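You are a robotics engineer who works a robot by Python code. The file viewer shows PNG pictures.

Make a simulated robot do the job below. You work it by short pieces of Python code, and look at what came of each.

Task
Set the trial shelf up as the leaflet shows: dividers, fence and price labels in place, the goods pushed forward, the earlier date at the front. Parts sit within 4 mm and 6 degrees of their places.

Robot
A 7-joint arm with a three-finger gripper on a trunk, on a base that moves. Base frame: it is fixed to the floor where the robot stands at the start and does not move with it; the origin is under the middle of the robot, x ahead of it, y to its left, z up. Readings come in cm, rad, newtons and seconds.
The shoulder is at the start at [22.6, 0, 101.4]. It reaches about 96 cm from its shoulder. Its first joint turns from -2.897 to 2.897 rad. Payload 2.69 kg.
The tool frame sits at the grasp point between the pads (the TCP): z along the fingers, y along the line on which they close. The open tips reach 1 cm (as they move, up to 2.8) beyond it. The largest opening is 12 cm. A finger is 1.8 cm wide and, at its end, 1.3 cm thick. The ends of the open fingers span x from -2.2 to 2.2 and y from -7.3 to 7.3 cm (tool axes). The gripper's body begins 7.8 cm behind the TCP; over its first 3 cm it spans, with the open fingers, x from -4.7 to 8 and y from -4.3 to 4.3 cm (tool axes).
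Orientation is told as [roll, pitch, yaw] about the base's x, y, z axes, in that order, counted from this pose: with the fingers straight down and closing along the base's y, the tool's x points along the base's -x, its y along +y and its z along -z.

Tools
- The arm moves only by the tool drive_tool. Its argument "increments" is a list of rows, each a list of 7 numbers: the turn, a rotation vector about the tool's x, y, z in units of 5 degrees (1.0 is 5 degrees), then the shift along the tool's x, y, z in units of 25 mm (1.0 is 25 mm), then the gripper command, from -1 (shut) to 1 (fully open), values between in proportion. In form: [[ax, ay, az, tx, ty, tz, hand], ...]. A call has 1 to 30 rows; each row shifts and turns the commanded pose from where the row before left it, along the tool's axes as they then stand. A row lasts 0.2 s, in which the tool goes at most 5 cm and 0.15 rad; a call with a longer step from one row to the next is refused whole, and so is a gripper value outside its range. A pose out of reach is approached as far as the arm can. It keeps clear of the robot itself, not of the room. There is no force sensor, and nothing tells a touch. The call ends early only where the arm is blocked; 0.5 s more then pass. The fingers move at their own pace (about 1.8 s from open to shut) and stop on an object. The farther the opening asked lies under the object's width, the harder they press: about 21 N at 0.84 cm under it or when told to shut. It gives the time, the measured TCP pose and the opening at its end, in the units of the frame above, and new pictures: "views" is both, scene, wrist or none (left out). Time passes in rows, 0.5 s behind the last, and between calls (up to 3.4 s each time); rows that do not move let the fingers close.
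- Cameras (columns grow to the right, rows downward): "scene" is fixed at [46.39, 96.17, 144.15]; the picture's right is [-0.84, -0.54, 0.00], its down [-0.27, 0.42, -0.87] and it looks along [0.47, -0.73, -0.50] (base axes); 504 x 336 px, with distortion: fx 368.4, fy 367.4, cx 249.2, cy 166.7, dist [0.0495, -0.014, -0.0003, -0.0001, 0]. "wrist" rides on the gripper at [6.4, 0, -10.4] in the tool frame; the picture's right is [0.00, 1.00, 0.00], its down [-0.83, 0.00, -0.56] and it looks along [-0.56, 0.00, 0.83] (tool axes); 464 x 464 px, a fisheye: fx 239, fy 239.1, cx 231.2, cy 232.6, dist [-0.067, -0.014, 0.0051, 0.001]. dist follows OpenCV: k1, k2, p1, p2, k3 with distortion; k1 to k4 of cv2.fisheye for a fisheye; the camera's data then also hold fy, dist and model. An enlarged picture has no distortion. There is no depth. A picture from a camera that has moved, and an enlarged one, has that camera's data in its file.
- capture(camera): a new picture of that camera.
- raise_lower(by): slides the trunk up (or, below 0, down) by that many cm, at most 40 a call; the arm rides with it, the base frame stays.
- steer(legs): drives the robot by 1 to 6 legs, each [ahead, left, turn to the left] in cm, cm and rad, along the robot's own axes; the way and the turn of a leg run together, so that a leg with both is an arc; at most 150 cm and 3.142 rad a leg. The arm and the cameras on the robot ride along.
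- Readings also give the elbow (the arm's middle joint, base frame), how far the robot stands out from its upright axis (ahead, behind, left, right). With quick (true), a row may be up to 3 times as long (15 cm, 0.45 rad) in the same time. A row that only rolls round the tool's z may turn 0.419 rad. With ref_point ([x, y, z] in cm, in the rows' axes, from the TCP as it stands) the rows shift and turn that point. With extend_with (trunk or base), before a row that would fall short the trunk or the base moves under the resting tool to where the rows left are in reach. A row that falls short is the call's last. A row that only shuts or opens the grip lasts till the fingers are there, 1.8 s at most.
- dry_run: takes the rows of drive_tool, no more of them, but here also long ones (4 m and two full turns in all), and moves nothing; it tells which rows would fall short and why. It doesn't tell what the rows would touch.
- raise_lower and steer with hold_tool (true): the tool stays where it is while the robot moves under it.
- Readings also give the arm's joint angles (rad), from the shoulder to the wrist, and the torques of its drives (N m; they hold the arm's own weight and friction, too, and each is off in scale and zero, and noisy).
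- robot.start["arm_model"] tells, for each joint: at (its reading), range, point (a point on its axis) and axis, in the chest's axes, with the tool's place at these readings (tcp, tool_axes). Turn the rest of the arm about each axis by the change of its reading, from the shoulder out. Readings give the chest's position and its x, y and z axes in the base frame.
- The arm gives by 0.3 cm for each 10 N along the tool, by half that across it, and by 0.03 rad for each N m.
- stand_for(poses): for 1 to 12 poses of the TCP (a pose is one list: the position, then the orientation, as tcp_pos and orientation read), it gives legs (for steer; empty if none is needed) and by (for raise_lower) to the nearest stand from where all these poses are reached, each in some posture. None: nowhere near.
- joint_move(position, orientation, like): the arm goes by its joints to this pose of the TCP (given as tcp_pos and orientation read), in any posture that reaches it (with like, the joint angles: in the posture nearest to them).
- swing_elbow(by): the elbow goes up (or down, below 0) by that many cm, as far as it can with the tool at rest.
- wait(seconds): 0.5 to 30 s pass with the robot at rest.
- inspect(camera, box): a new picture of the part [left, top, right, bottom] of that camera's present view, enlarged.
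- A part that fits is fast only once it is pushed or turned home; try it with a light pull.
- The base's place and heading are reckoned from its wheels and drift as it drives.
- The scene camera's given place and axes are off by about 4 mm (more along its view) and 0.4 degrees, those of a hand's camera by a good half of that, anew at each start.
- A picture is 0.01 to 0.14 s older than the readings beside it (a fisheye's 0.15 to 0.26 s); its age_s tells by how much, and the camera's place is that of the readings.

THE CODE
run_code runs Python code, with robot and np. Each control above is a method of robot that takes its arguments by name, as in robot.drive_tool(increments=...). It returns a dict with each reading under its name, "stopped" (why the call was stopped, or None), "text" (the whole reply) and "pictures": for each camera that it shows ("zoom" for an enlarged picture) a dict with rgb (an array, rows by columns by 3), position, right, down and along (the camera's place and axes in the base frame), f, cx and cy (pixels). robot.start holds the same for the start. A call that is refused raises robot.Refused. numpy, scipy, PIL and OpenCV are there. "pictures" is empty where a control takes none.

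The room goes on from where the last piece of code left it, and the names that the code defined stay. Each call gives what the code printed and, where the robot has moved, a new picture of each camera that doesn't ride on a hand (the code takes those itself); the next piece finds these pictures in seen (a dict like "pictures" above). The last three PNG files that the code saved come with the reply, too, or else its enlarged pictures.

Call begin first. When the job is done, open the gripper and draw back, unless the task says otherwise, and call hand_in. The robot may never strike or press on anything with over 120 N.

Request:
begin()

```text
The code runs in /workdir/runs/start0.
clock: 0.0
tcp_pos: [47.12, 35.4, 100.09]
orientation: [-0.001, -0.001, 0.0]
finger_gap: 12.02
joint angles: [-0.044, 1.696, -1.072, 1.873, -1.279, 1.998, -1.131]
joint torques: [0.13, 18.16, 10.43, -3.17, -0.22, -0.16, 0.1]
elbow: [57.76, 4.5, 107.79]
trunk travel left (down, up): [-59.1, 2.2]
robot x, y, heading: [0.04, -0.1, 0.001]
stands out: [64.5, 30.6, 43.5, 30.6]
chest position: [12.56, -0.08, 101.41]
chest axes: [[1.0, 0.0, 0.0], [0.0, 1.0, 0.0], [0.0, 0.0, 1.0]]
at 0 s; pictures: scene
```

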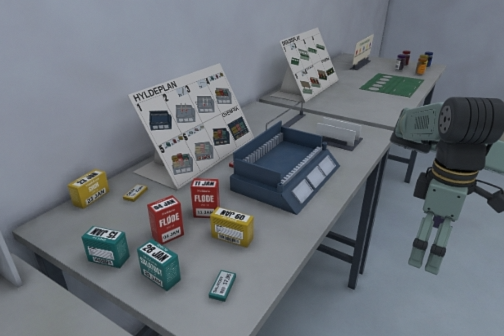

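```python
from PIL import Image
import cv2, json
print(robot.start.keys())
print(robot.start['arm_model'])
print(robot.start['text'] if 'text' in robot.start else '')
def save(p,name,scale=1):
    im=Image.fromarray(p['rgb'].astype(np.uint8))
    if scale!=1: im=im.resize((int(im.width*scale),int(im.height*scale)),Image.LANCZOS)
    im.save(name)
r=robot.inspect(camera='scene',box=[120,55,265,195]); save(r['pictures']['zoom'],'a.png'); print(r['text']); print({k:v for k,v in r['pictures']['zoom'].items() if k!='rgb'})
r=robot.inspect(camera='scene',box=[220,90,380,220]); save(r['pictures']['zoom'],'b.png')
r=robot.inspect(camera='scene',box=[60,160,270,310]); save(r['pictures']['zoom'],'c.png')
```

```text
dict_keys(['stopped', 'text', 'clock', 'tcp_pos', 'orientation', 'finger_gap', 'joint angles', 'joint torques', 'elbow', 'trunk travel left (down, up)', 'robot x, y, heading', 'stands out', 'chest position', 'chest axes', 'pictures', 'arm_model'])
{'at': [-0.04363, 1.69681, -1.07198, 1.87204, -1.28002, 1.99927, -1.13028], 'range': [[-2.86234, 2.86234], [-1.15192, 2.16421], [-2.56563, 2.56563], [0.03491, 2.56563], [-2.86234, 2.86234], [-2.00713, 2.00713], [-3.00197, 3.00197]], 'point': [[10.0, 0.0, 10.0], [10.0, 0.0, 0.0], [20.7, 0.47, 1.36], [45.33, 4.64, 6.2], [44.1, 15.18, 11.91], [34.6, 35.31, 22.09], [34.6, 35.32, 15.09]], 'axis': [[0.0, 0.0, -1.0], [0.0436, -0.999, 0.0], [0.9911, 0.0433, 0.1257], [-0.0894, -0.4827, 0.8712], [-0.3881, 0.8225, 0.4159], [-0.9044, -0.4267, -0.0002], [-0.0001, 0.0005, -1.0]], 'slides': [False, False, False, False, False, False, False], 'tcp': [34.6, 35.33, -1.45], 'tool_axes': [[-1.0, -0.0002, 0.0001], [-0.0002, 1.0, 0.0005], [-0.0001, 0.0005, -1.0]]}
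clock: 0.0
tcp_pos: [47.12, 35.4, 100.09]
orientation: [-0.001, -0.001, 0.0]
finger_gap: 12.02
joint angles: [-0.044, 1.696, -1.072, 1.873, -1.279, 1.998, -1.131]
joint torques: [0.13, 18.16, 10.43, -3.17, -0.22, -0.16, 0.1]
elbow: [57.76, 4.5, 107.79]
trunk travel left (down, up): [-59.1, 2.2]
robot x, y, heading: [0.04, -0.1, 0.001]
stands out: [64.5, 30.6, 43.5, 30.6]
chest position: [12.56, -0.08, 101.41]
chest axes: [[1.0, 0.0, 0.0], [0.0, 1.0, 0.0], [0.0, 0.0, 1.0]]
2.37 times; it has an f, cx and cy of its own
{'position': array([ 46.39,  96.17, 144.15]), 'right': array([-0.8425, -0.5387,  0.    ]), 'down': array([-0.2691,  0.4209, -0.8663]), 'along': array([ 0.4667, -0.7298, -0.4996]), 'f': 874.3, 'cx': 385.5, 'cy': 264.3, 'age_s': 0.08}
at 0 s; pictures: a.png, b.png, c.png
```

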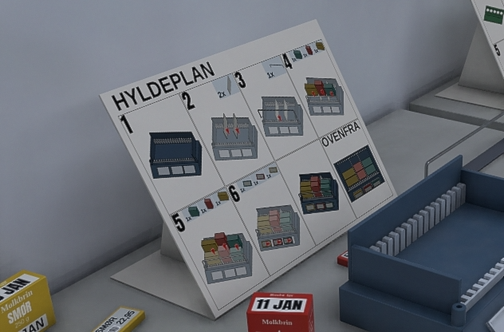

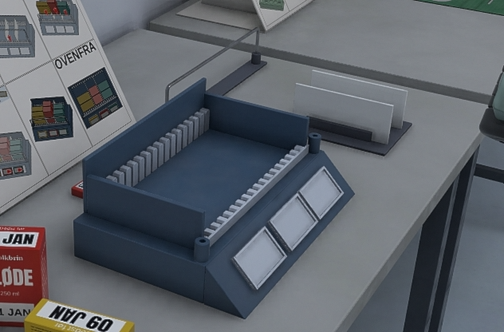

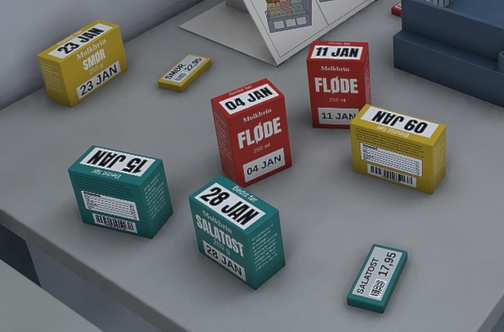

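```python
r=robot.inspect(camera='scene',box=[135,75,215,135]); save(r['pictures']['zoom'],'a.png',2); print(r['text'])
r=robot.inspect(camera='scene',box=[185,65,260,125]); save(r['pictures']['zoom'],'b.png',2)
r=robot.inspect(camera='scene',box=[160,110,255,185]); save(r['pictures']['zoom'],'c.png',2)
```

```text
5.53 times; it has an f, cx and cy of its own
at 0 s; pictures: a.png, b.png, c.png
```

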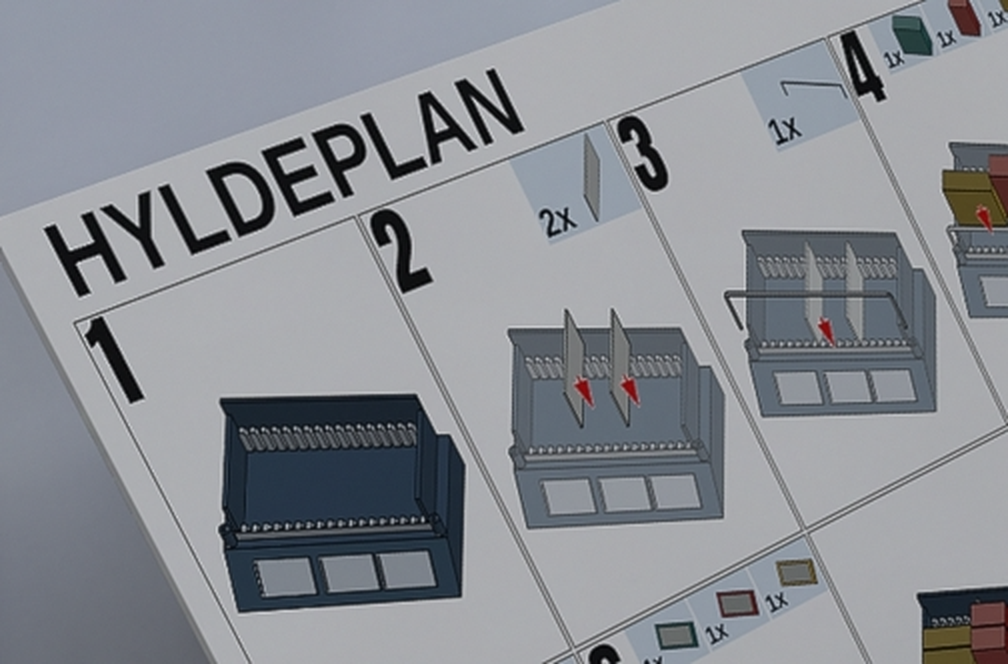

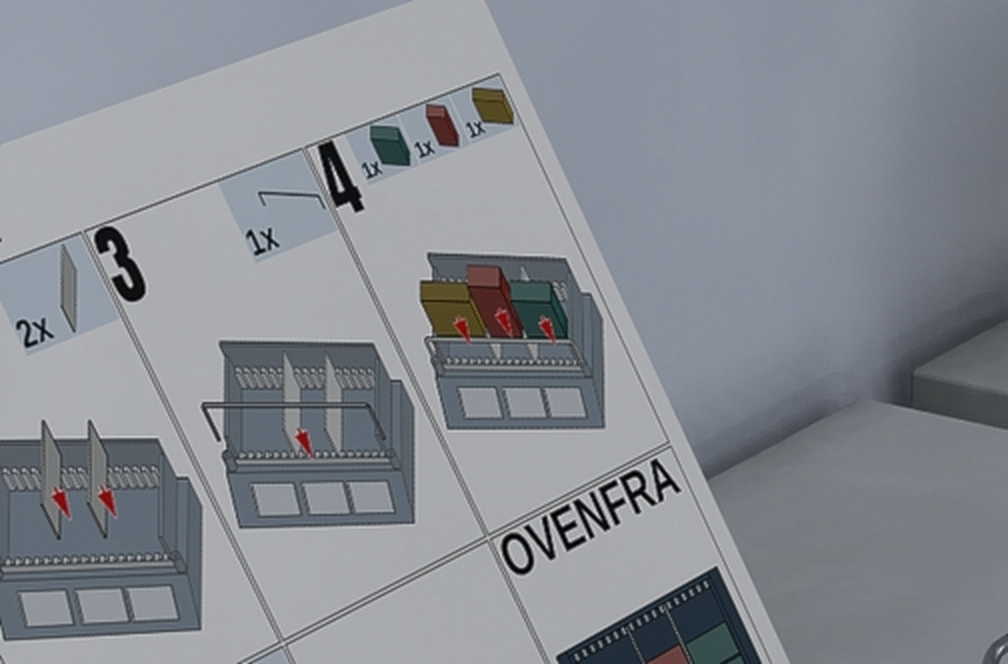

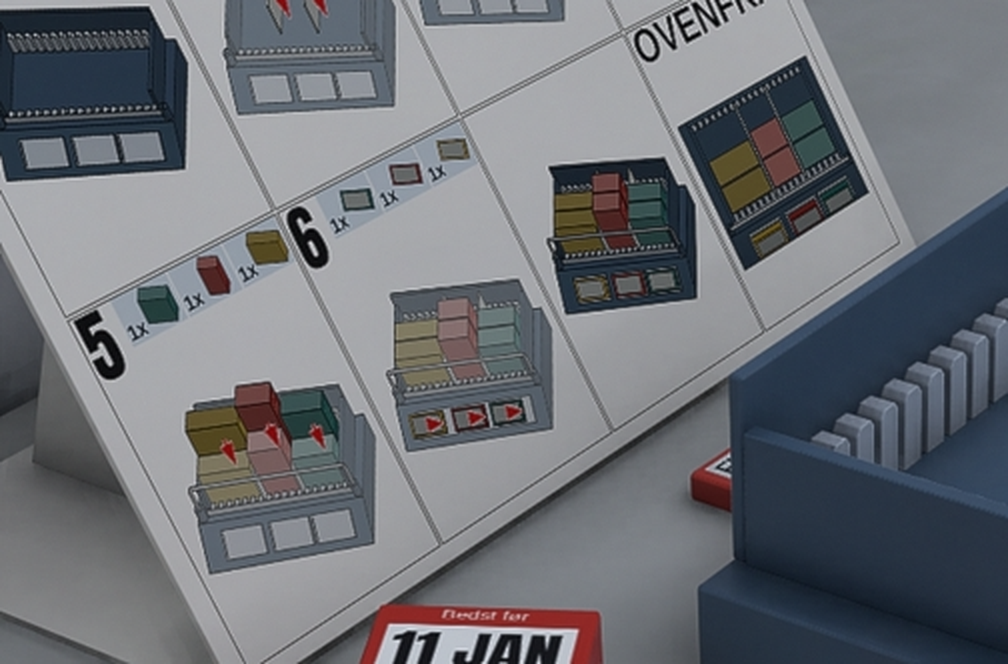

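```python
r=robot.capture(camera='wrist'); w0=r['pictures']['wrist']; save(w0,'a.png',2); print({k:v for k,v in w0.items() if k!='rgb'})
s0=robot.start['pictures']['scene']; print({k:v for k,v in s0.items() if k!='rgb'})
save(s0,'b.png',2)
```

```text
{'position': array([ 40.87,  35.28, 110.33]), 'right': array([-0.0054,  1.    ,  0.0013]), 'down': array([0.8309, 0.0038, 0.5564]), 'along': array([ 0.5564,  0.0042, -0.8309]), 'f': 239.0, 'cx': 231.2, 'cy': 232.6, 'fy': 239.1, 'dist': array([-0.067 , -0.014 ,  0.0051,  0.001 ]), 'model': 'fisheye', 'age_s': 0.18}
{'position': array([ 46.39,  96.17, 144.15]), 'right': array([-0.8425, -0.5387,  0.    ]), 'down': array([-0.2691,  0.4209, -0.8663]), 'along': array([ 0.4667, -0.7298, -0.4996]), 'f': 368.4, 'cx': 249.2, 'cy': 166.7, 'fy': 367.4, 'dist': array([ 0.0495, -0.014 , -0.0003, -0.0001,  0.    ]), 'model': 'radial', 'age_s': 0.08}
at 0 s; pictures: a.png, b.png
```

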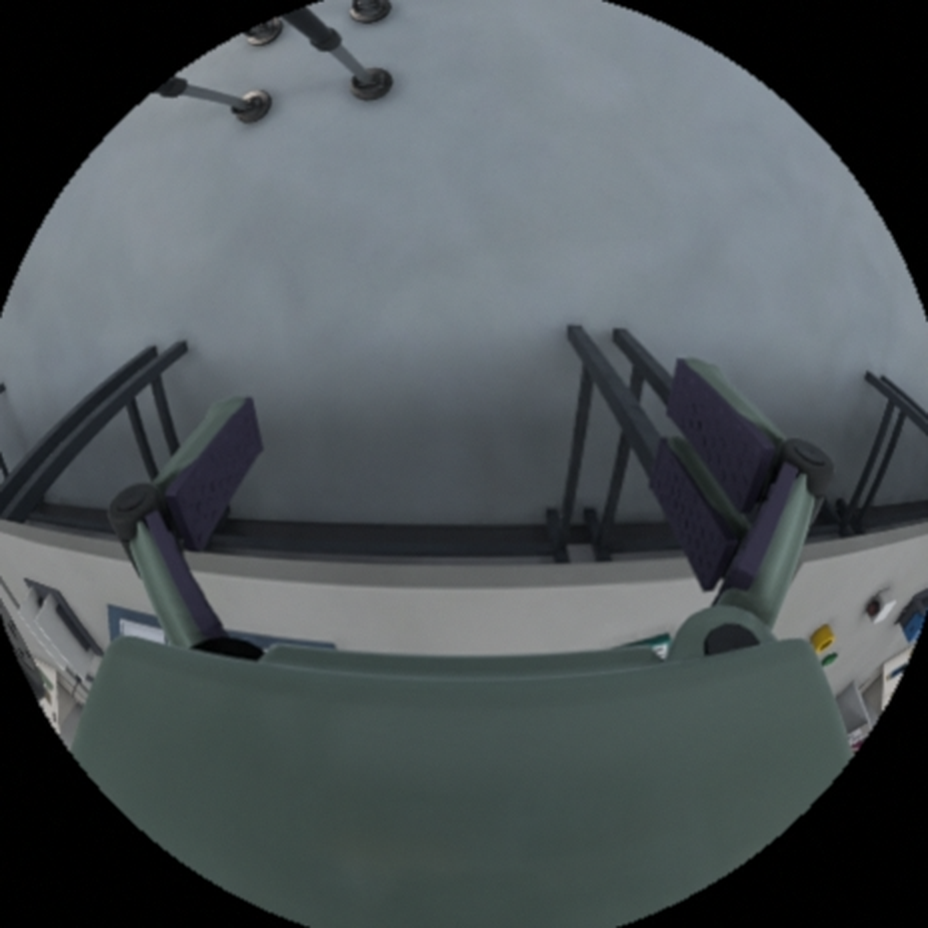

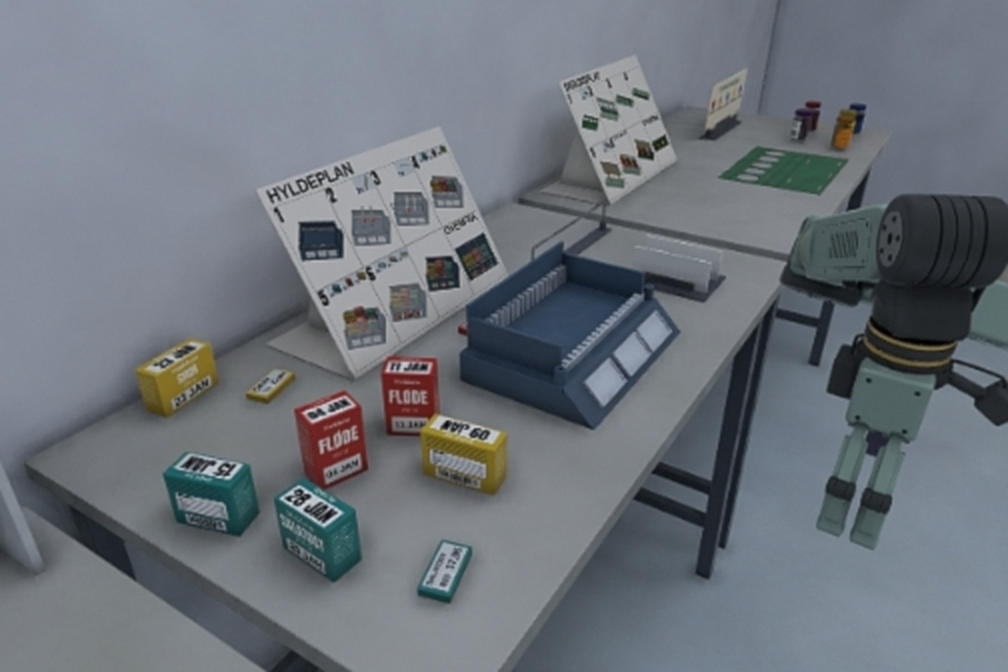

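```python
from scipy.spatial.transform import Rotation as Rot
def camR(p): return np.array([p['right'],p['down'],p['along']]).T
def ray(p,uv):
    uv=np.array(uv,float).reshape(-1,1,2)
    K=np.array([[p['f'],0,p['cx']],[0,p.get('fy',p['f']),p['cy']],[0,0,1]])
    m=p.get('model')
    if m=='fisheye':
        x=(uv[:,0,0]-p['cx'])/p['f']; y=(uv[:,0,1]-p['cy'])/p['fy']
        rd=np.hypot(x,y); k=p['dist']; th=rd.copy()
        for _ in range(30):
            t2=th*th
            f=th*(1+k[0]*t2+k[1]*t2**2+k[2]*t2**3+k[3]*t2**4)-rd
            df=1+3*k[0]*t2+5*k[1]*t2**2+7*k[2]*t2**3+9*k[3]*t2**4
            th=th-f/df
        s=np.sin(th)/np.maximum(rd,1e-9)
        d=np.stack([x*s,y*s,np.cos(th)],1)
    else:
        dist=np.array(p['dist']) if m=='radial' else None
        n=cv2.undistortPoints(uv,K,dist)[:,0]
        d=np.c_[n,np.ones(len(n))]
    d=d@camR(p).T
    d/=np.linalg.norm(d,axis=1,keepdims=True)
    return d[0] if len(d)==1 else d
def proj(p,X):
    X=np.array(X,float).reshape(-1,3)
    c=(X-p['position'])@camR(p)
    m=p.get('model'); fy=p.get('fy',p['f'])
    if m=='fisheye':
        r=np.hypot(c[:,0],c[:,1]); th=np.arctan2(r,c[:,2]); k=p['dist']; t2=th*th
        td=th*(1+k[0]*t2+k[1]*t2**2+k[2]*t2**3+k[3]*t2**4)
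        s=td/np.maximum(r,1e-9); x=c[:,0]*s; y=c[:,1]*s
    else:
        x=c[:,0]/c[:,2]; y=c[:,1]/c[:,2]
        if m=='radial':
            k1,k2,p1,p2,k3=p['dist']; r2=x*x+y*y; f=1+k1*r2+k2*r2**2+k3*r2**3
            x,y=x*f+2*p1*x*y+p2*(r2+2*x*x), y*f+p1*(r2+2*y*y)+2*p2*x*y
    o=np.c_[x*p['f']+p['cx'],y*fy+p['cy']]
    return o[0] if len(o)==1 else o
def onz(p,uv,z):
    d=np.atleast_2d(ray(p,uv)); t=(z-p['position'][2])/d[:,2]
    o=p['position']+d*t[:,None]
    return o[0] if len(o)==1 else o
def tri(obs):
    A=np.zeros((3,3));b=np.zeros(3)
    for p,uv in obs:
        d=ray(p,uv); M=np.eye(3)-np.outer(d,d); A+=M; b+=M@p['position']
    X=np.linalg.solve(A,b)
    res=[np.linalg.norm(np.cross(ray(p,uv),X-p['position'])) for p,uv in obs]
    return X,np.array(res)
np.set_printoptions(precision=2,suppress=True,linewidth=150)
for z in [70,75,80,85,90,95]:
    print(z,onz(w0,[232,293],z),onz(s0,[[255,335],[390,143]],z).ravel(), onz(s0,[[296,214],[340,166],[222,299],[13,233]],z)[:,:2].ravel())
```

```text
70 [86.21 35.79 70.  ] [ 73.91  50.73  70.    73.8  -64.3   70.  ] [ 85.86   5.87  85.13 -32.33  85.97  46.75 154.15  60.28]
75 [80.59 35.72 75.  ] [ 72.06  53.79  75.    71.95 -53.48  75.  ] [ 83.2   11.96  82.52 -23.67  83.3   50.08 146.88  62.7 ]
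80 [74.96 35.66 80.  ] [ 70.2   56.86  80.    70.1  -42.66  80.  ] [ 80.54  18.05  79.9  -15.    80.63  53.42 139.62  65.12]
85 [69.34 35.6  85.  ] [ 68.35  59.92  85.    68.25 -31.84  85.  ] [ 77.88  24.14  77.29  -6.34  77.96  56.75 132.35  67.54]
90 [63.72 35.54 90.  ] [ 66.49  62.98  90.    66.4  -21.02  90.  ] [ 75.22  30.23  74.68   2.33  75.29  60.08 125.08  69.96]
95 [58.1  35.47 95.  ] [ 64.63  66.05  95.    64.56 -10.2   95.  ] [ 72.55  36.32  72.07  10.99  72.63  63.41 117.82  72.38]
at 0 s; pictures: none, as the robot has not moved
```

```python
R0=np.diag([-1.,1,-1])
def ori2R(o): return Rot.from_euler('xyz',o).as_matrix()@R0
def R2ori(R): return Rot.from_matrix(R@R0.T).as_euler('xyz')
def Rd(yaw=0,pitch=0,roll=0): return ori2R(np.radians([roll,pitch,yaw]))
S={'r':robot.start,'g':1.0}
def upd(r):
    if 'tcp_pos' in r: S['r']=r
    return r
def cur():
    r=S['r']; return np.array(r['tcp_pos'],float),ori2R(r['orientation'])
def mkrows(p0,Ra,p1,Rb,g,step=2.5,astep=0.12,nmin=1):
    rv=Rot.from_matrix(Ra.T@Rb).as_rotvec()
    n=int(max(nmin,np.ceil(np.linalg.norm(p1-p0)/step),np.ceil(np.linalg.norm(rv)/astep)))
    rows=[];R=Ra.copy();dR=Rot.from_rotvec(rv/n).as_matrix()
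    for i in range(n):
        t=R.T@((p1-p0)/n)
        rows.append(list(np.degrees(rv/n)/5)+list(t/2.5)+[g]); R=R@dR
    return [[float(x) for x in r] for r in rows]
def st(r=None):
    r=r or S['r']
    print('t',r['clock'],'tcp',np.array(r['tcp_pos']),'ori',np.degrees(r['orientation']),'gap',r['finger_gap'],'q',np.array(r['joint angles']),'elb',np.array(r['elbow']),'base',r['robot x, y, heading'],'stop',r.get('stopped'))
def move(p=None,R=None,g=None,step=2.5,astep=0.12,dry=False,quiet=False,**kw):
    p0,Ra=cur()
    p1=p0 if p is None else np.array(p,float); Rb=Ra if R is None else R
    if g is None: g=S['g']
    rows=mkrows(p0,Ra,p1,Rb,g,step,astep)
    if dry:
        if len(rows)>30: rows=mkrows(p0,Ra,p1,Rb,g,1e3,1e3,30)
        r=robot.dry_run(increments=rows); print(r['text']); return r
    S['g']=g
    for i in range(0,len(rows),30):
        r=upd(robot.drive_tool(increments=rows[i:i+30],**kw))
        if r['stopped']: print('STOPPED',r['text']); break
    if not quiet: st(); 
    return r
def cap(name=None,scale=2,cam='wrist'):
    p=robot.capture(camera=cam)['pictures'][cam]
    if name: save(p,name,scale)
    return p
def zoom(box,name=None,scale=2,cam='wrist'):
    p=robot.inspect(camera=cam,box=[int(round(b)) for b in box])['pictures']['zoom']
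    if name: save(p,name,scale)
    return p
move([50,30,120],Rd(),dry=True)
move([70,20,120],Rd(),dry=True)
r=move([50,30,120],Rd()); print(r['text'])
```

```text
would fall short: row 8, 9 (row 8: joint 2, 6 at its end (1 is at the shoulder); short by 0.8 cm and 0.0 rad; no clear posture reaches the last pose from here; it does with the tool turned by [0.192, 0.192, 0.0] rad about the base axes; with extend_with the robot looks for a place from which the rows are in reach)
would fall short: row 12, 13, 14 (row 12: joint 2, 6 at its end (1 is at the shoulder); short by 1.3 cm and 0.0 rad; no clear posture reaches the last pose from here; it does with the tool turned by [0.262, 0.0, 0.0] rad about the base axes; with extend_with the robot looks for a place from which the rows are in reach)
t 2.0 tcp [ 49.63  30.53 116.87] ori [ 0.06 -0.06  0.06] gap 12.02 q [ 0.14  2.16 -1.04  1.55 -0.92  2.01 -1.42] elb [ 51.59  -0.89 122.93] base [0.04, -0.1, 0.001] stop None
clock: 2.0
tcp_pos: [49.63, 30.53, 116.87]
orientation: [0.001, -0.001, 0.001]
finger_gap: 12.02
joint angles: [0.143, 2.162, -1.044, 1.55, -0.918, 2.012, -1.421]
joint torques: [0.0, 15.15, 8.59, -5.51, -0.2, -0.23, 0.08]
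elbow: [51.59, -0.89, 122.93]
out of reach, approached as far as the arm can: row 8 (row 8: joint 2, 6 at its end (1 is at the shoulder); short by 1.0 cm and 0.0 rad)
joints allow a turn about the tool's z of: [4.363, -1.571]
trunk travel left (down, up): [-59.1, 2.2]
robot x, y, heading: [0.04, -0.1, 0.001]
stands out: [58.8, 30.6, 38.7, 30.6]
chest position: [12.57, -0.08, 101.44]
chest axes: [[1.0, 0.0, -0.0001], [0.0, 1.0, 0.0], [0.0001, 0.0, 1.0]]
at 2 s; pictures: scene
```

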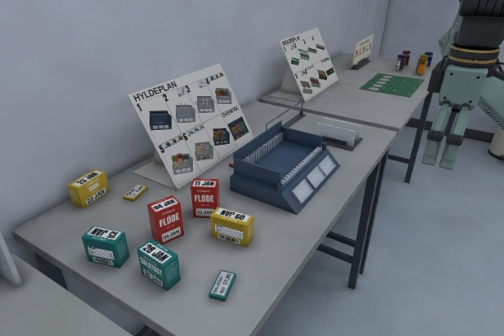

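```python
r=upd(robot.raise_lower(by=2.0)); st()
AM=robot.start['arm_model']
def fk(q,pts=False):
    T=np.eye(4);P=[]
    for i in range(7):
        a=np.array(AM['axis'][i]);a/=np.linalg.norm(a);c=np.array(AM['point'][i])
        P.append(T[:3,:3]@c+T[:3,3])
        Ri=Rot.from_rotvec(a*(q[i]-AM['at'][i])).as_matrix()
        Ti=np.eye(4);Ti[:3,:3]=Ri;Ti[:3,3]=c-Ri@c
        T=T@Ti
    p=T[:3,:3]@np.array(AM['tcp'])+T[:3,3];R=T[:3,:3]@np.array(AM['tool_axes']).T
    return (p,R,np.array(P)) if pts else (p,R)
p,R=fk(S['r']['joint angles']); print(p+np.array(S['r']['chest position']),R)
def ok(p,R,**kw):
    p0,Ra=cur(); rows=mkrows(p0,Ra,np.array(p,float),R,S['g'])
    if len(rows)>30: rows=mkrows(p0,Ra,np.array(p,float),R,S['g'],1e3,1e3,30)
    t=robot.dry_run(increments=rows)['text']
    return t
print(ok([72,15,114],Rd()))
print(ok([72,15,117],Rd()))
```

```text
t 2.9 tcp [ 49.73  30.58 118.83] ori [-0.06 -0.06  0.  ] gap 12.02 q [ 0.14  2.16 -1.04  1.55 -0.92  2.02 -1.42] elb [ 51.63  -0.66 124.77] base [0.04, -0.1, 0.001] stop None
[ 49.62  30.48 118.73] [[-1.  0. -0.]
 [ 0.  1. -0.]
 [ 0. -0. -1.]]
every row is in reach
every row is in reach
at 3 s; pictures: scene
```

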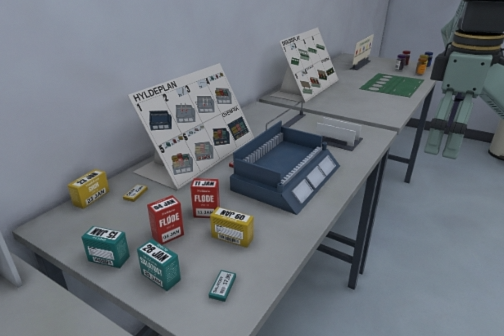

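```python
def go(p=None,R=None,**kw):
    p0,Ra=cur(); p=p0 if p is None else p; R=Ra if R is None else R
    t=ok(p,R)
    if not t.startswith('every row is in reach'):
        print('NOT MOVED:',t); raise RuntimeError('unreachable')
    return move(p,R,**kw)
go([75,12,116],Rd())
robot.wait(seconds=0.5)
w1=cap('a.png')
```

```text
t 5.9 tcp [ 74.74  12.18 115.8 ] ori [0.46 0.4  0.11] gap 12.02 q [ 0.44  2.1  -1.28  1.13 -1.16  2.02 -2.28] elb [ 51.81  -9.97 122.46] base [0.04, -0.1, 0.001] stop None
at 6 s; pictures: scene, a.png
```

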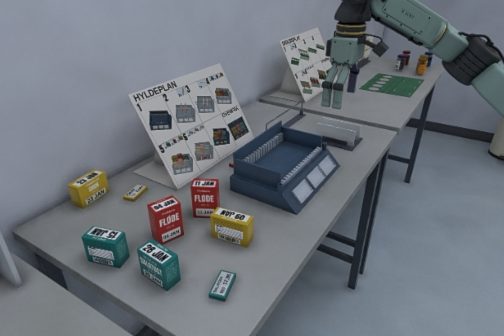

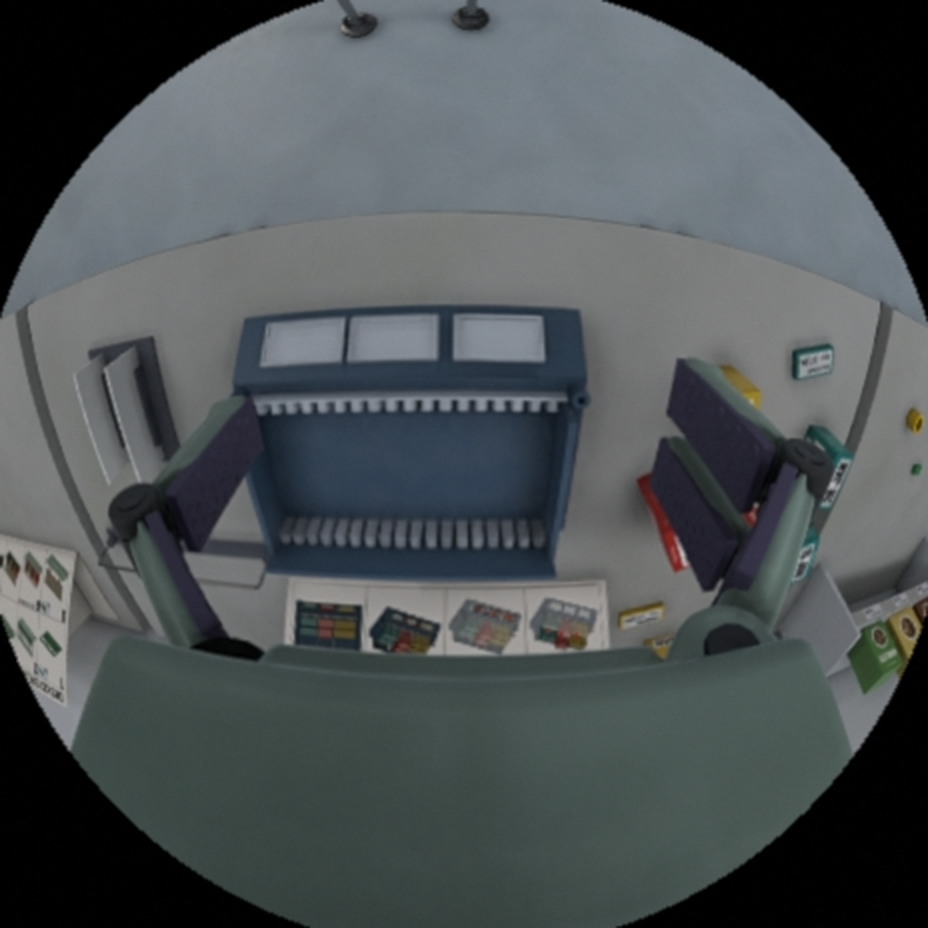

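```python
z1=zoom([105,130,305,310],'a.png'); print(z1['rgb'].shape,z1['f'])
go([80,12,116],Rd(pitch=-30))
w2=cap('b.png')
```

```text
(464, 464, 3) 458.5
t 7.8 tcp [ 80.09  11.83 116.05] ori [ -0.11 -30.31  -0.06] gap 12.02 q [ 0.61  2.03 -1.15  1.5  -1.57  1.7  -2.18] elb [ 50.66 -15.38 120.41] base [0.04, -0.1, 0.001] stop None
at 8 s; pictures: scene, a.png, b.png
```

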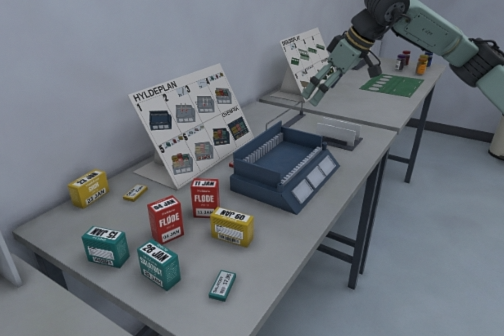

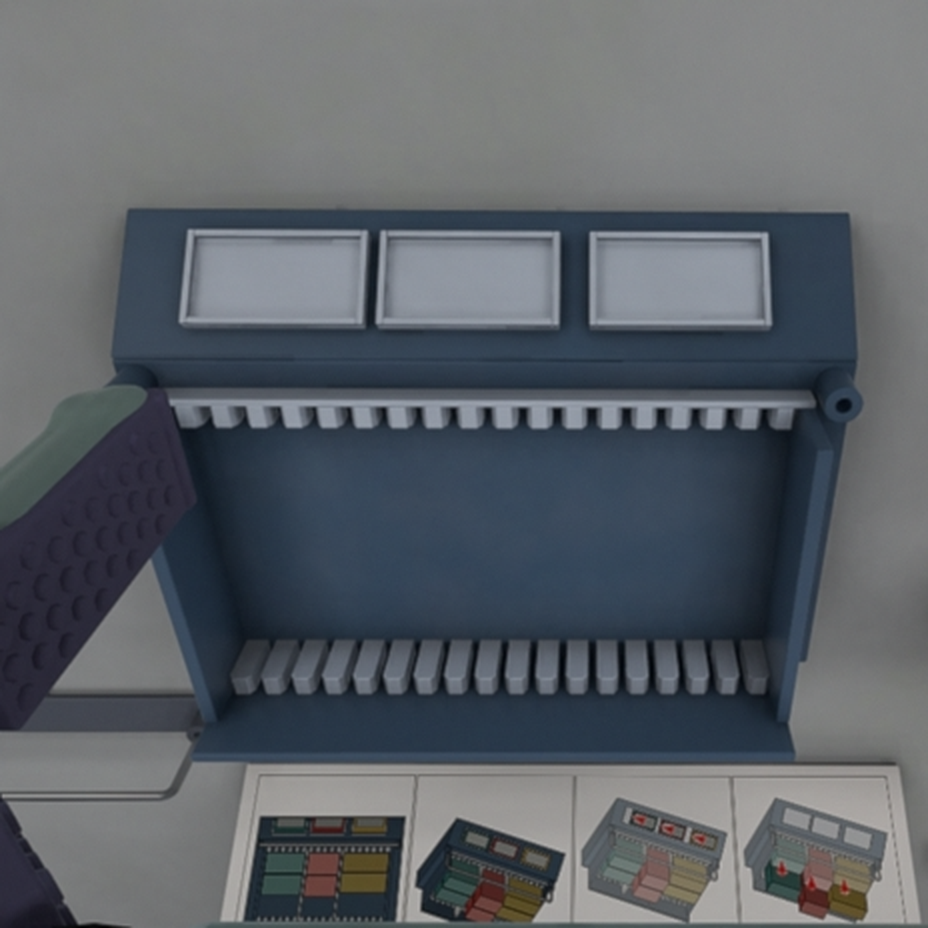

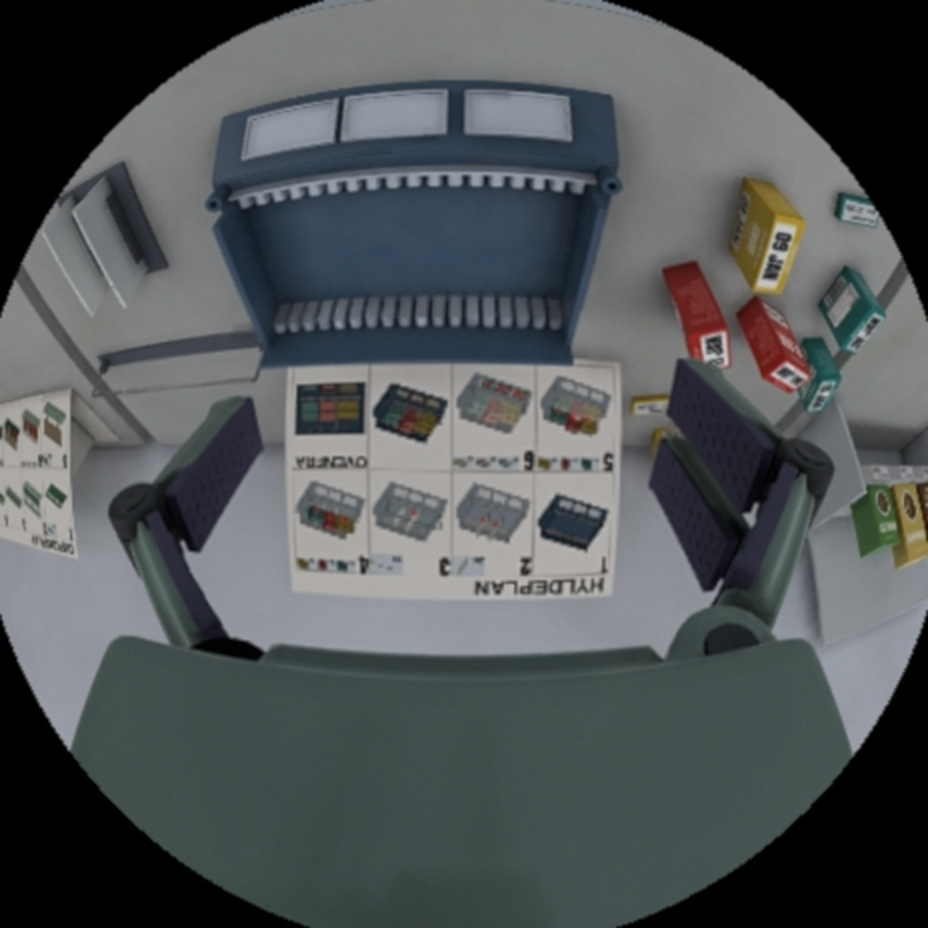

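```python
def saver(p,name,scale=2):
    im=Image.fromarray(p['rgb'][::-1,::-1].astype(np.uint8)); im=im.resize((int(im.width*scale),int(im.height*scale)),Image.LANCZOS); im.save(name)
zp=zoom([143,183,187,227]); saver(zp,'a.png'); print(zp['f'])
z=zoom([180,178,272,238]); saver(z,'b.png')
z=zoom([180,232,272,292]); saver(z,'c.png')
```

```text
1730.9
at 8 s; pictures: a.png, b.png, c.png
```

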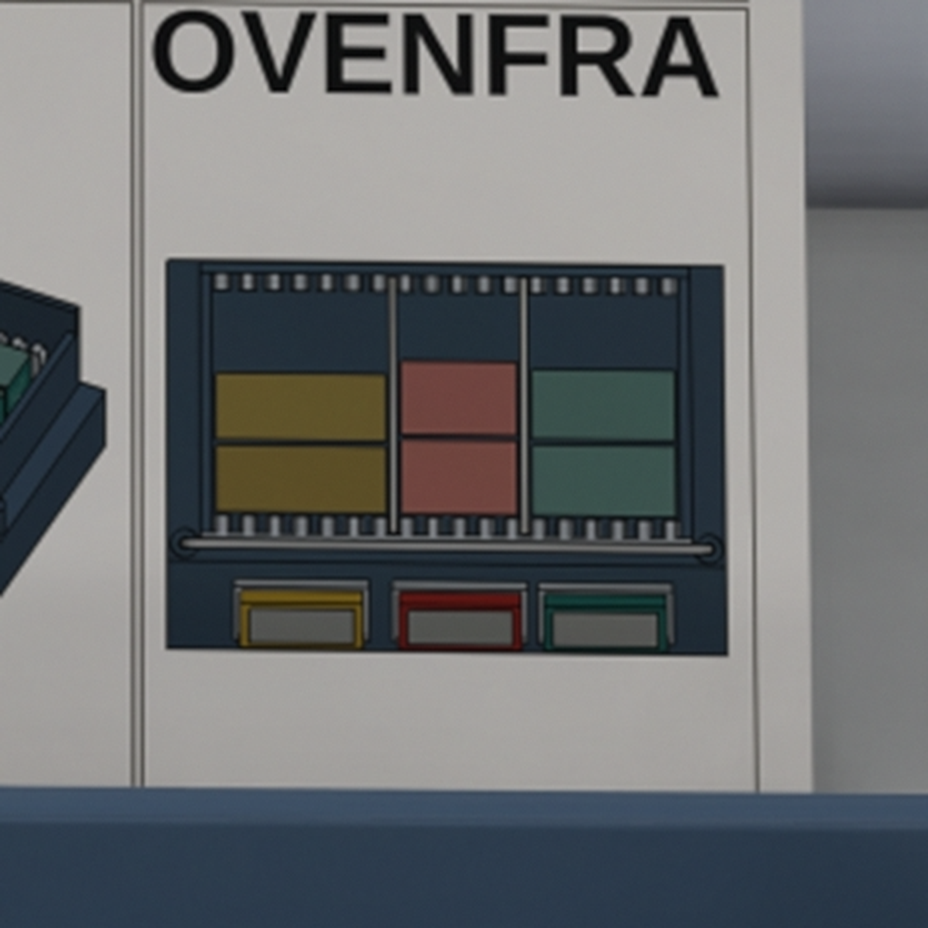

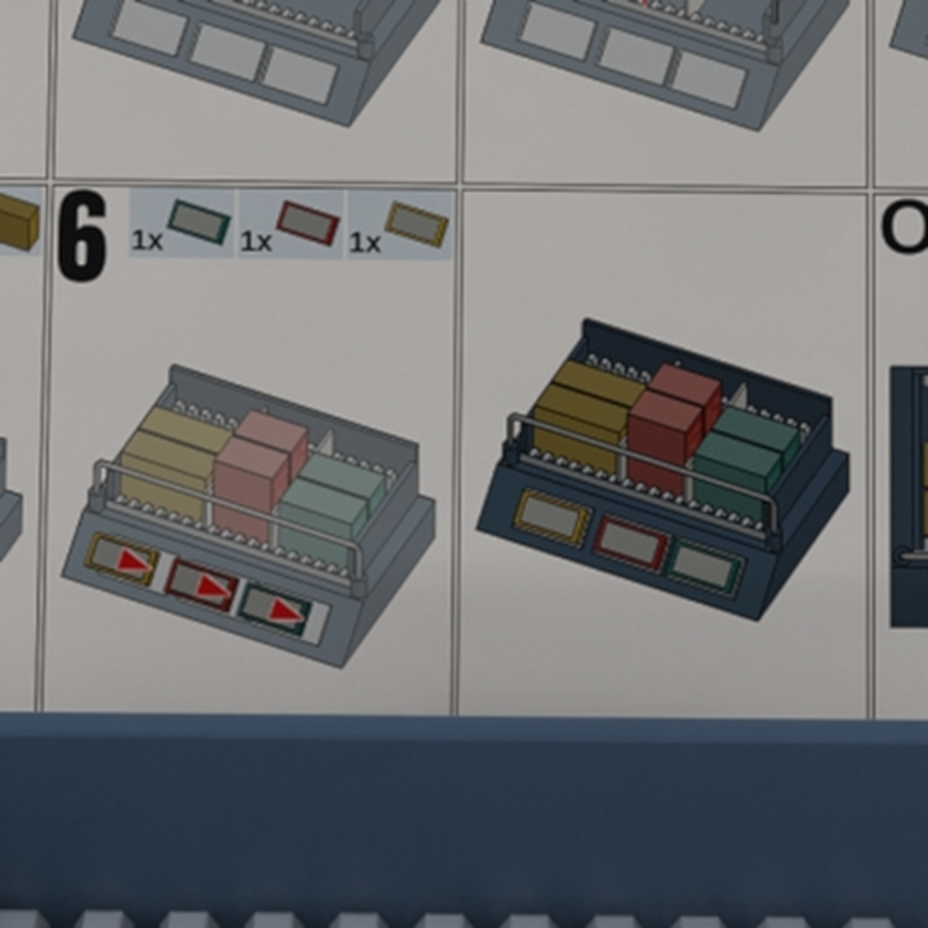

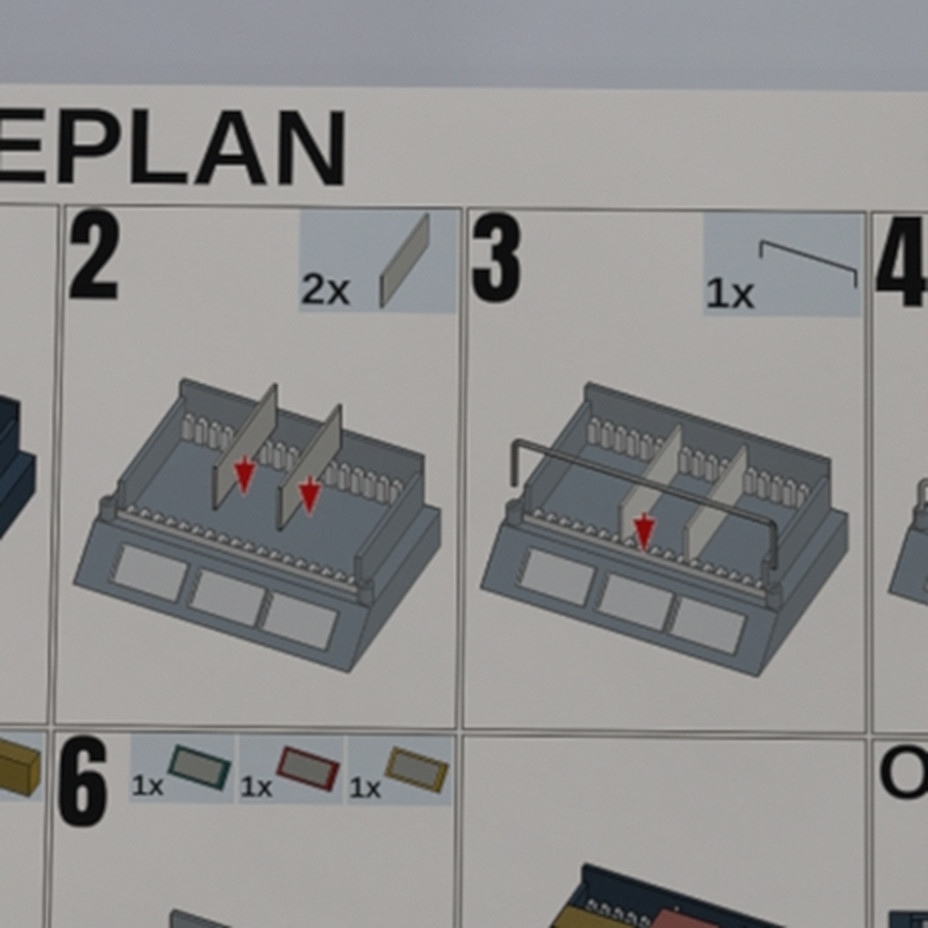

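```python
go([80,12,114],Rd(pitch=-10))
r=upd(robot.steer(legs=[[20,0,0]],hold_tool=True)); print(r['text'])
w3=cap('a.png')
```

```text
t 8.8 tcp [ 80.02  11.89 114.14] ori [  0.34 -10.08   0.11] gap 12.02 q [ 0.43  2.02 -1.23  1.15 -1.4   1.92 -2.33] elb [ 53.07 -10.08 120.05] base [0.04, -0.1, 0.001] stop None
clock: 13.1
tcp_pos: [79.67, 11.74, 114.2]
orientation: [-0.001, -0.175, -0.002]
finger_gap: 12.02
joint angles: [0.745, 2.023, -0.932, 1.848, -1.089, 1.943, -1.815]
joint torques: [-0.16, 15.25, 9.19, -5.6, -0.41, -0.16, 0.15]
elbow: [67.12, -19.41, 121.27]
trunk travel left (down, up): [-61.1, 0.2]
robot x, y, heading: [19.72, 0.01, -0.003]
stands out: [63.1, 30.6, 30.6, 30.6]
chest position: [32.3, -0.1, 103.37]
chest axes: [[1.0, -0.0022, -0.0001], [0.0022, 1.0, 0.0001], [0.0001, -0.0001, 1.0]]
at 13 s; pictures: scene, a.png
```

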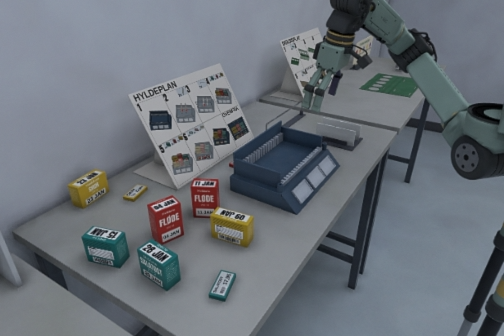

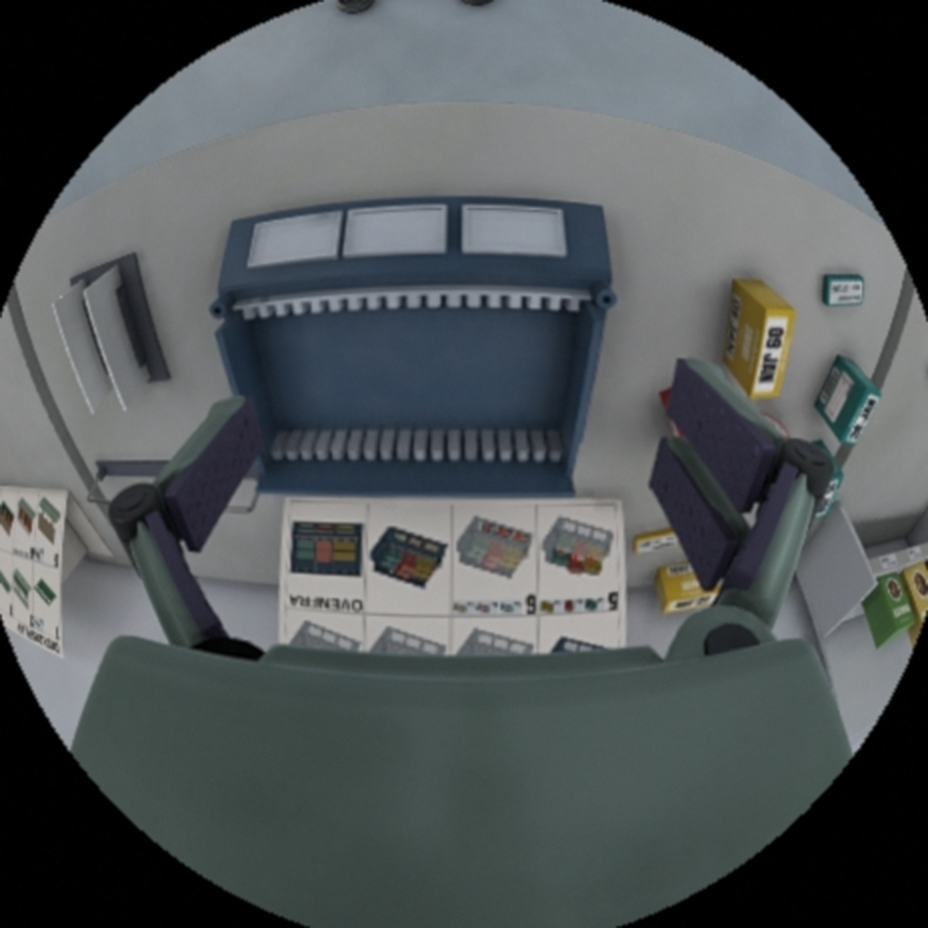

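```python
def tag(p):
    p['tcp'],p['Rt']=cur(); return p
CAMP=np.array([6.4,0,-10.4])
def wristnow():
    return tag(cap())
def zoomat(X,half,name=None,scale=2,cam='wrist',base=None):
    b=base if base is not None else (wristnow() if cam=='wrist' else s0)
    u=proj(b,X); W,H=(464,464) if cam=='wrist' else (504,336)
    hx,hy=(half,half) if cam=='wrist' else (half*1.5,half)
    u=np.array([np.clip(u[0],hx,W-hx),np.clip(u[1],hy,H-hy)])
    return tag(zoom([u[0]-hx,u[1]-hy,u[0]+hx,u[1]+hy],name,scale,cam))
V={}
go([84,11,112],Rd(pitch=-10)); robot.wait(seconds=0.5); upd(robot.wait(seconds=0.5))
w=wristnow(); V['A']=w
print((w['position']-w['tcp'])@w['Rt'], (w['Rt'].T@camR(w)).round(4))
V['A1']=zoomat([82,18,92],60,'a.png',base=w)
V['A2']=zoomat([82,4,92],60,'b.png',base=w)
V['A3']=zoomat([94,11,94],90,'c.png',base=w)
```

```text
t 14.0 tcp [ 83.9   10.91 111.63] ori [-0.06 -9.85 -0.11] gap 12.02 q [ 0.73  1.98 -1.01  1.79 -1.18  1.92 -1.91] elb [ 68.44 -19.36 119.21] base [19.71, 0.01, -0.003] stop None
[  6.28  -0.02 -10.48] [[ 0.   -0.83 -0.56]
 [ 1.    0.    0.  ]
 [ 0.   -0.56  0.83]]
at 15 s; pictures: scene, a.png, b.png, c.png
```

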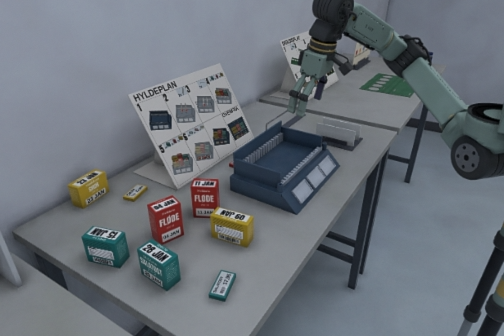

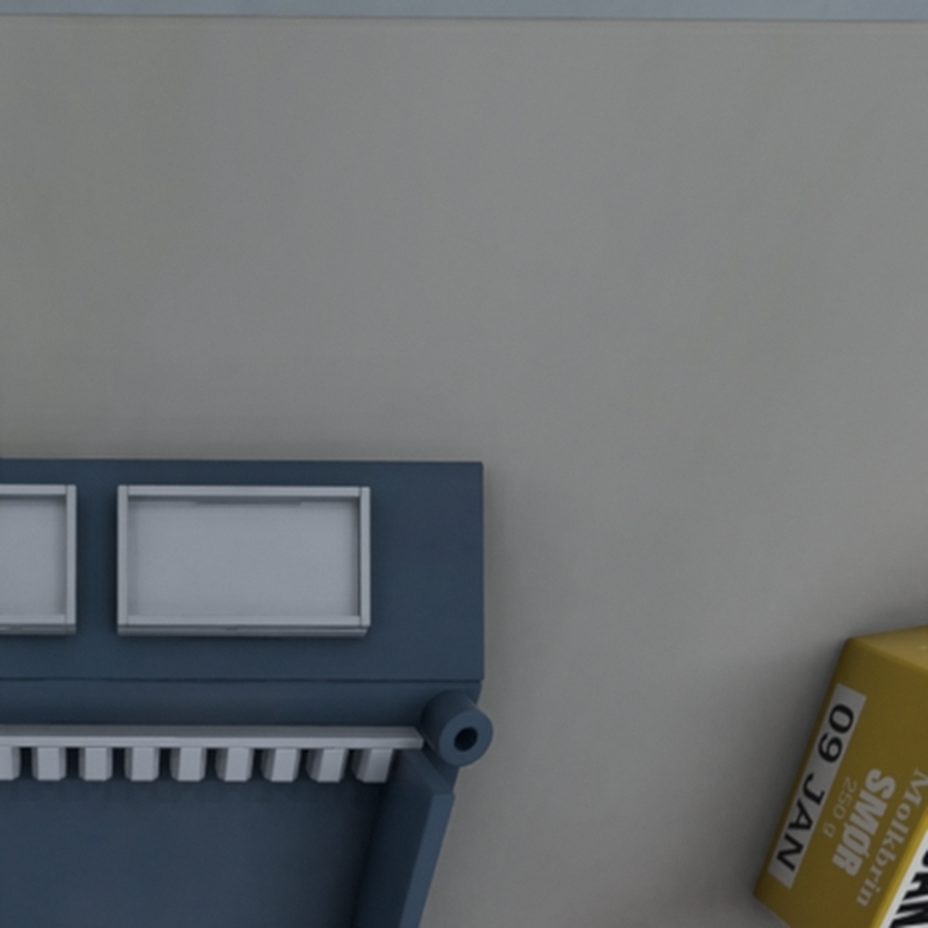

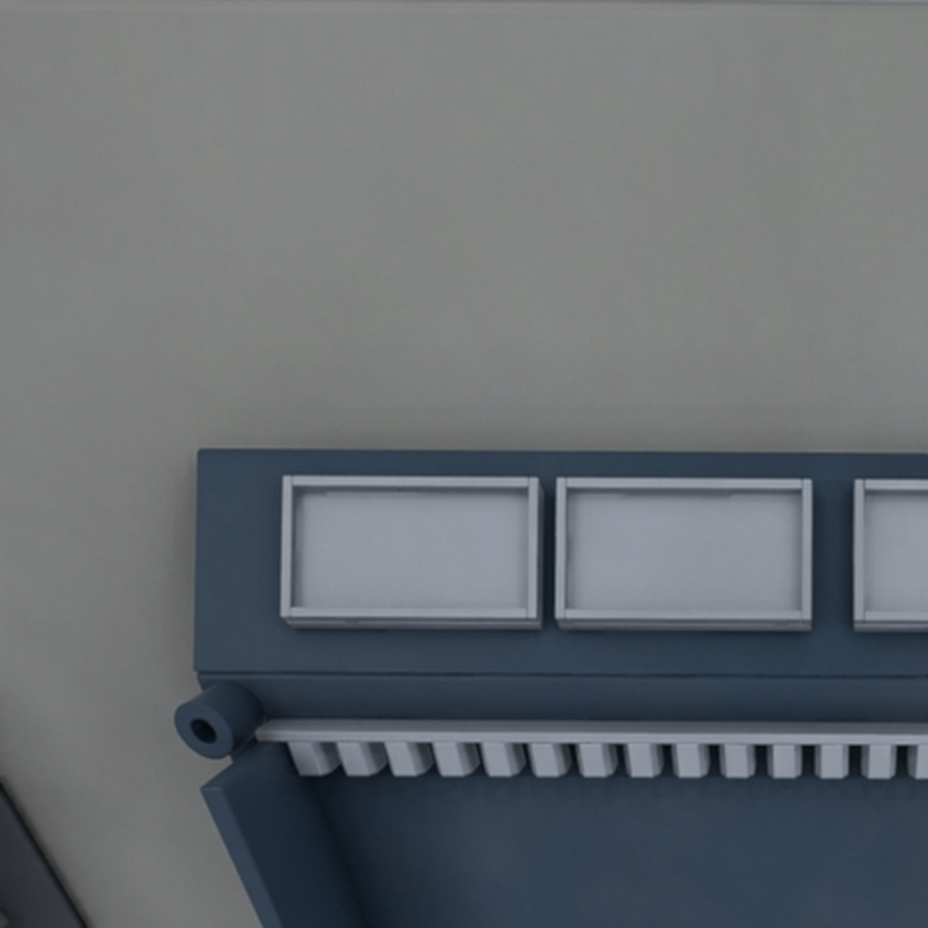

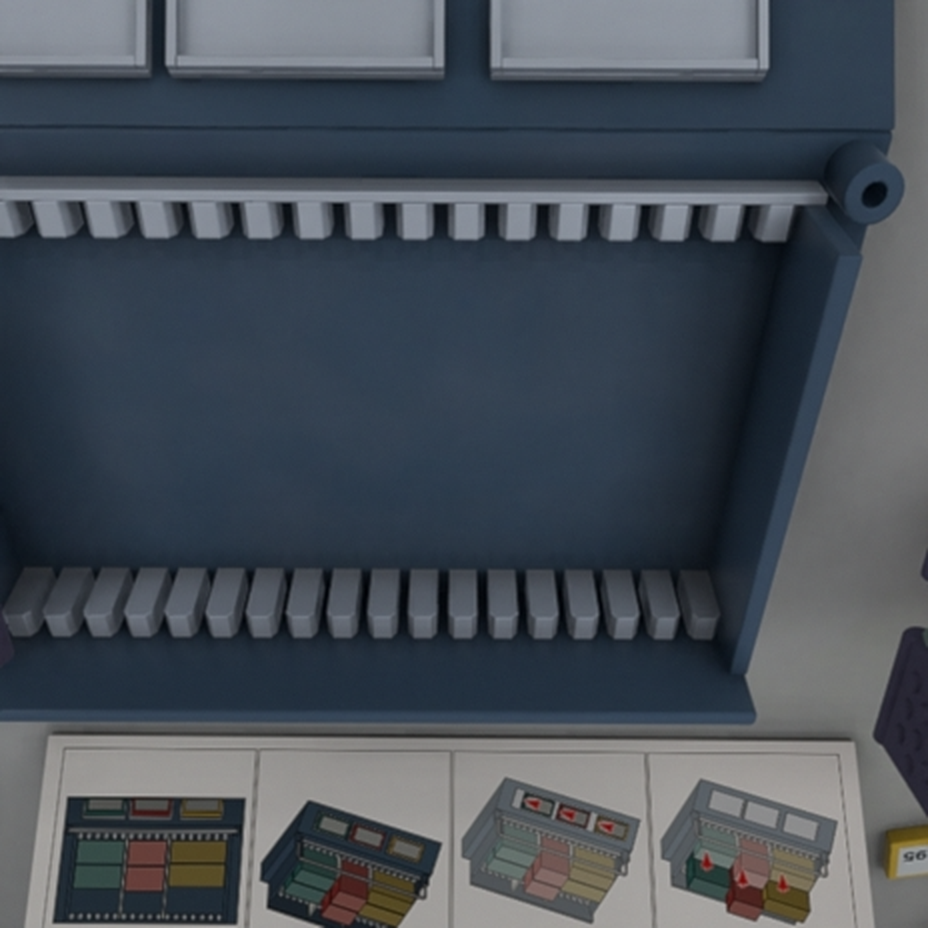

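```python
LOG=[]
def settle(t=0.5):
    upd(robot.wait(seconds=t)); w=wristnow(); r=S['r']
    pf,Rf=fk(r['joint angles']); C=np.array(r['chest axes']).T
    pf=C@pf+np.array(r['chest position']); Rf=C@Rf
    w['fk']=(pf,Rf); LOG.append(w); return w
go([86,16,112],Rd(yaw=-90))
w=settle(); V['B']=w; save(w,'a.png',2)
print((w['position']-w['tcp'])@w['Rt'], (w['position']-w['fk'][0])@w['fk'][1])
V['B1']=zoomat([84,18,92],80,'b.png',base=w)
V['B2']=zoomat([87,3,92],70,'c.png',base=w)
```

```text
t 18.2 tcp [ 85.98  16.13 112.41] ori [  0.06   0.11 -89.95] gap 12.02 q [ 0.56  2.12 -1.24  1.53 -1.01  1.87 -0.43] elb [ 69.14 -13.65 123.14] base [19.71, 0.01, -0.003] stop None
[  6.23   0.01 -10.24] [  6.24  -0.12 -10.33]
at 19 s; pictures: scene, a.png, b.png, c.png
```

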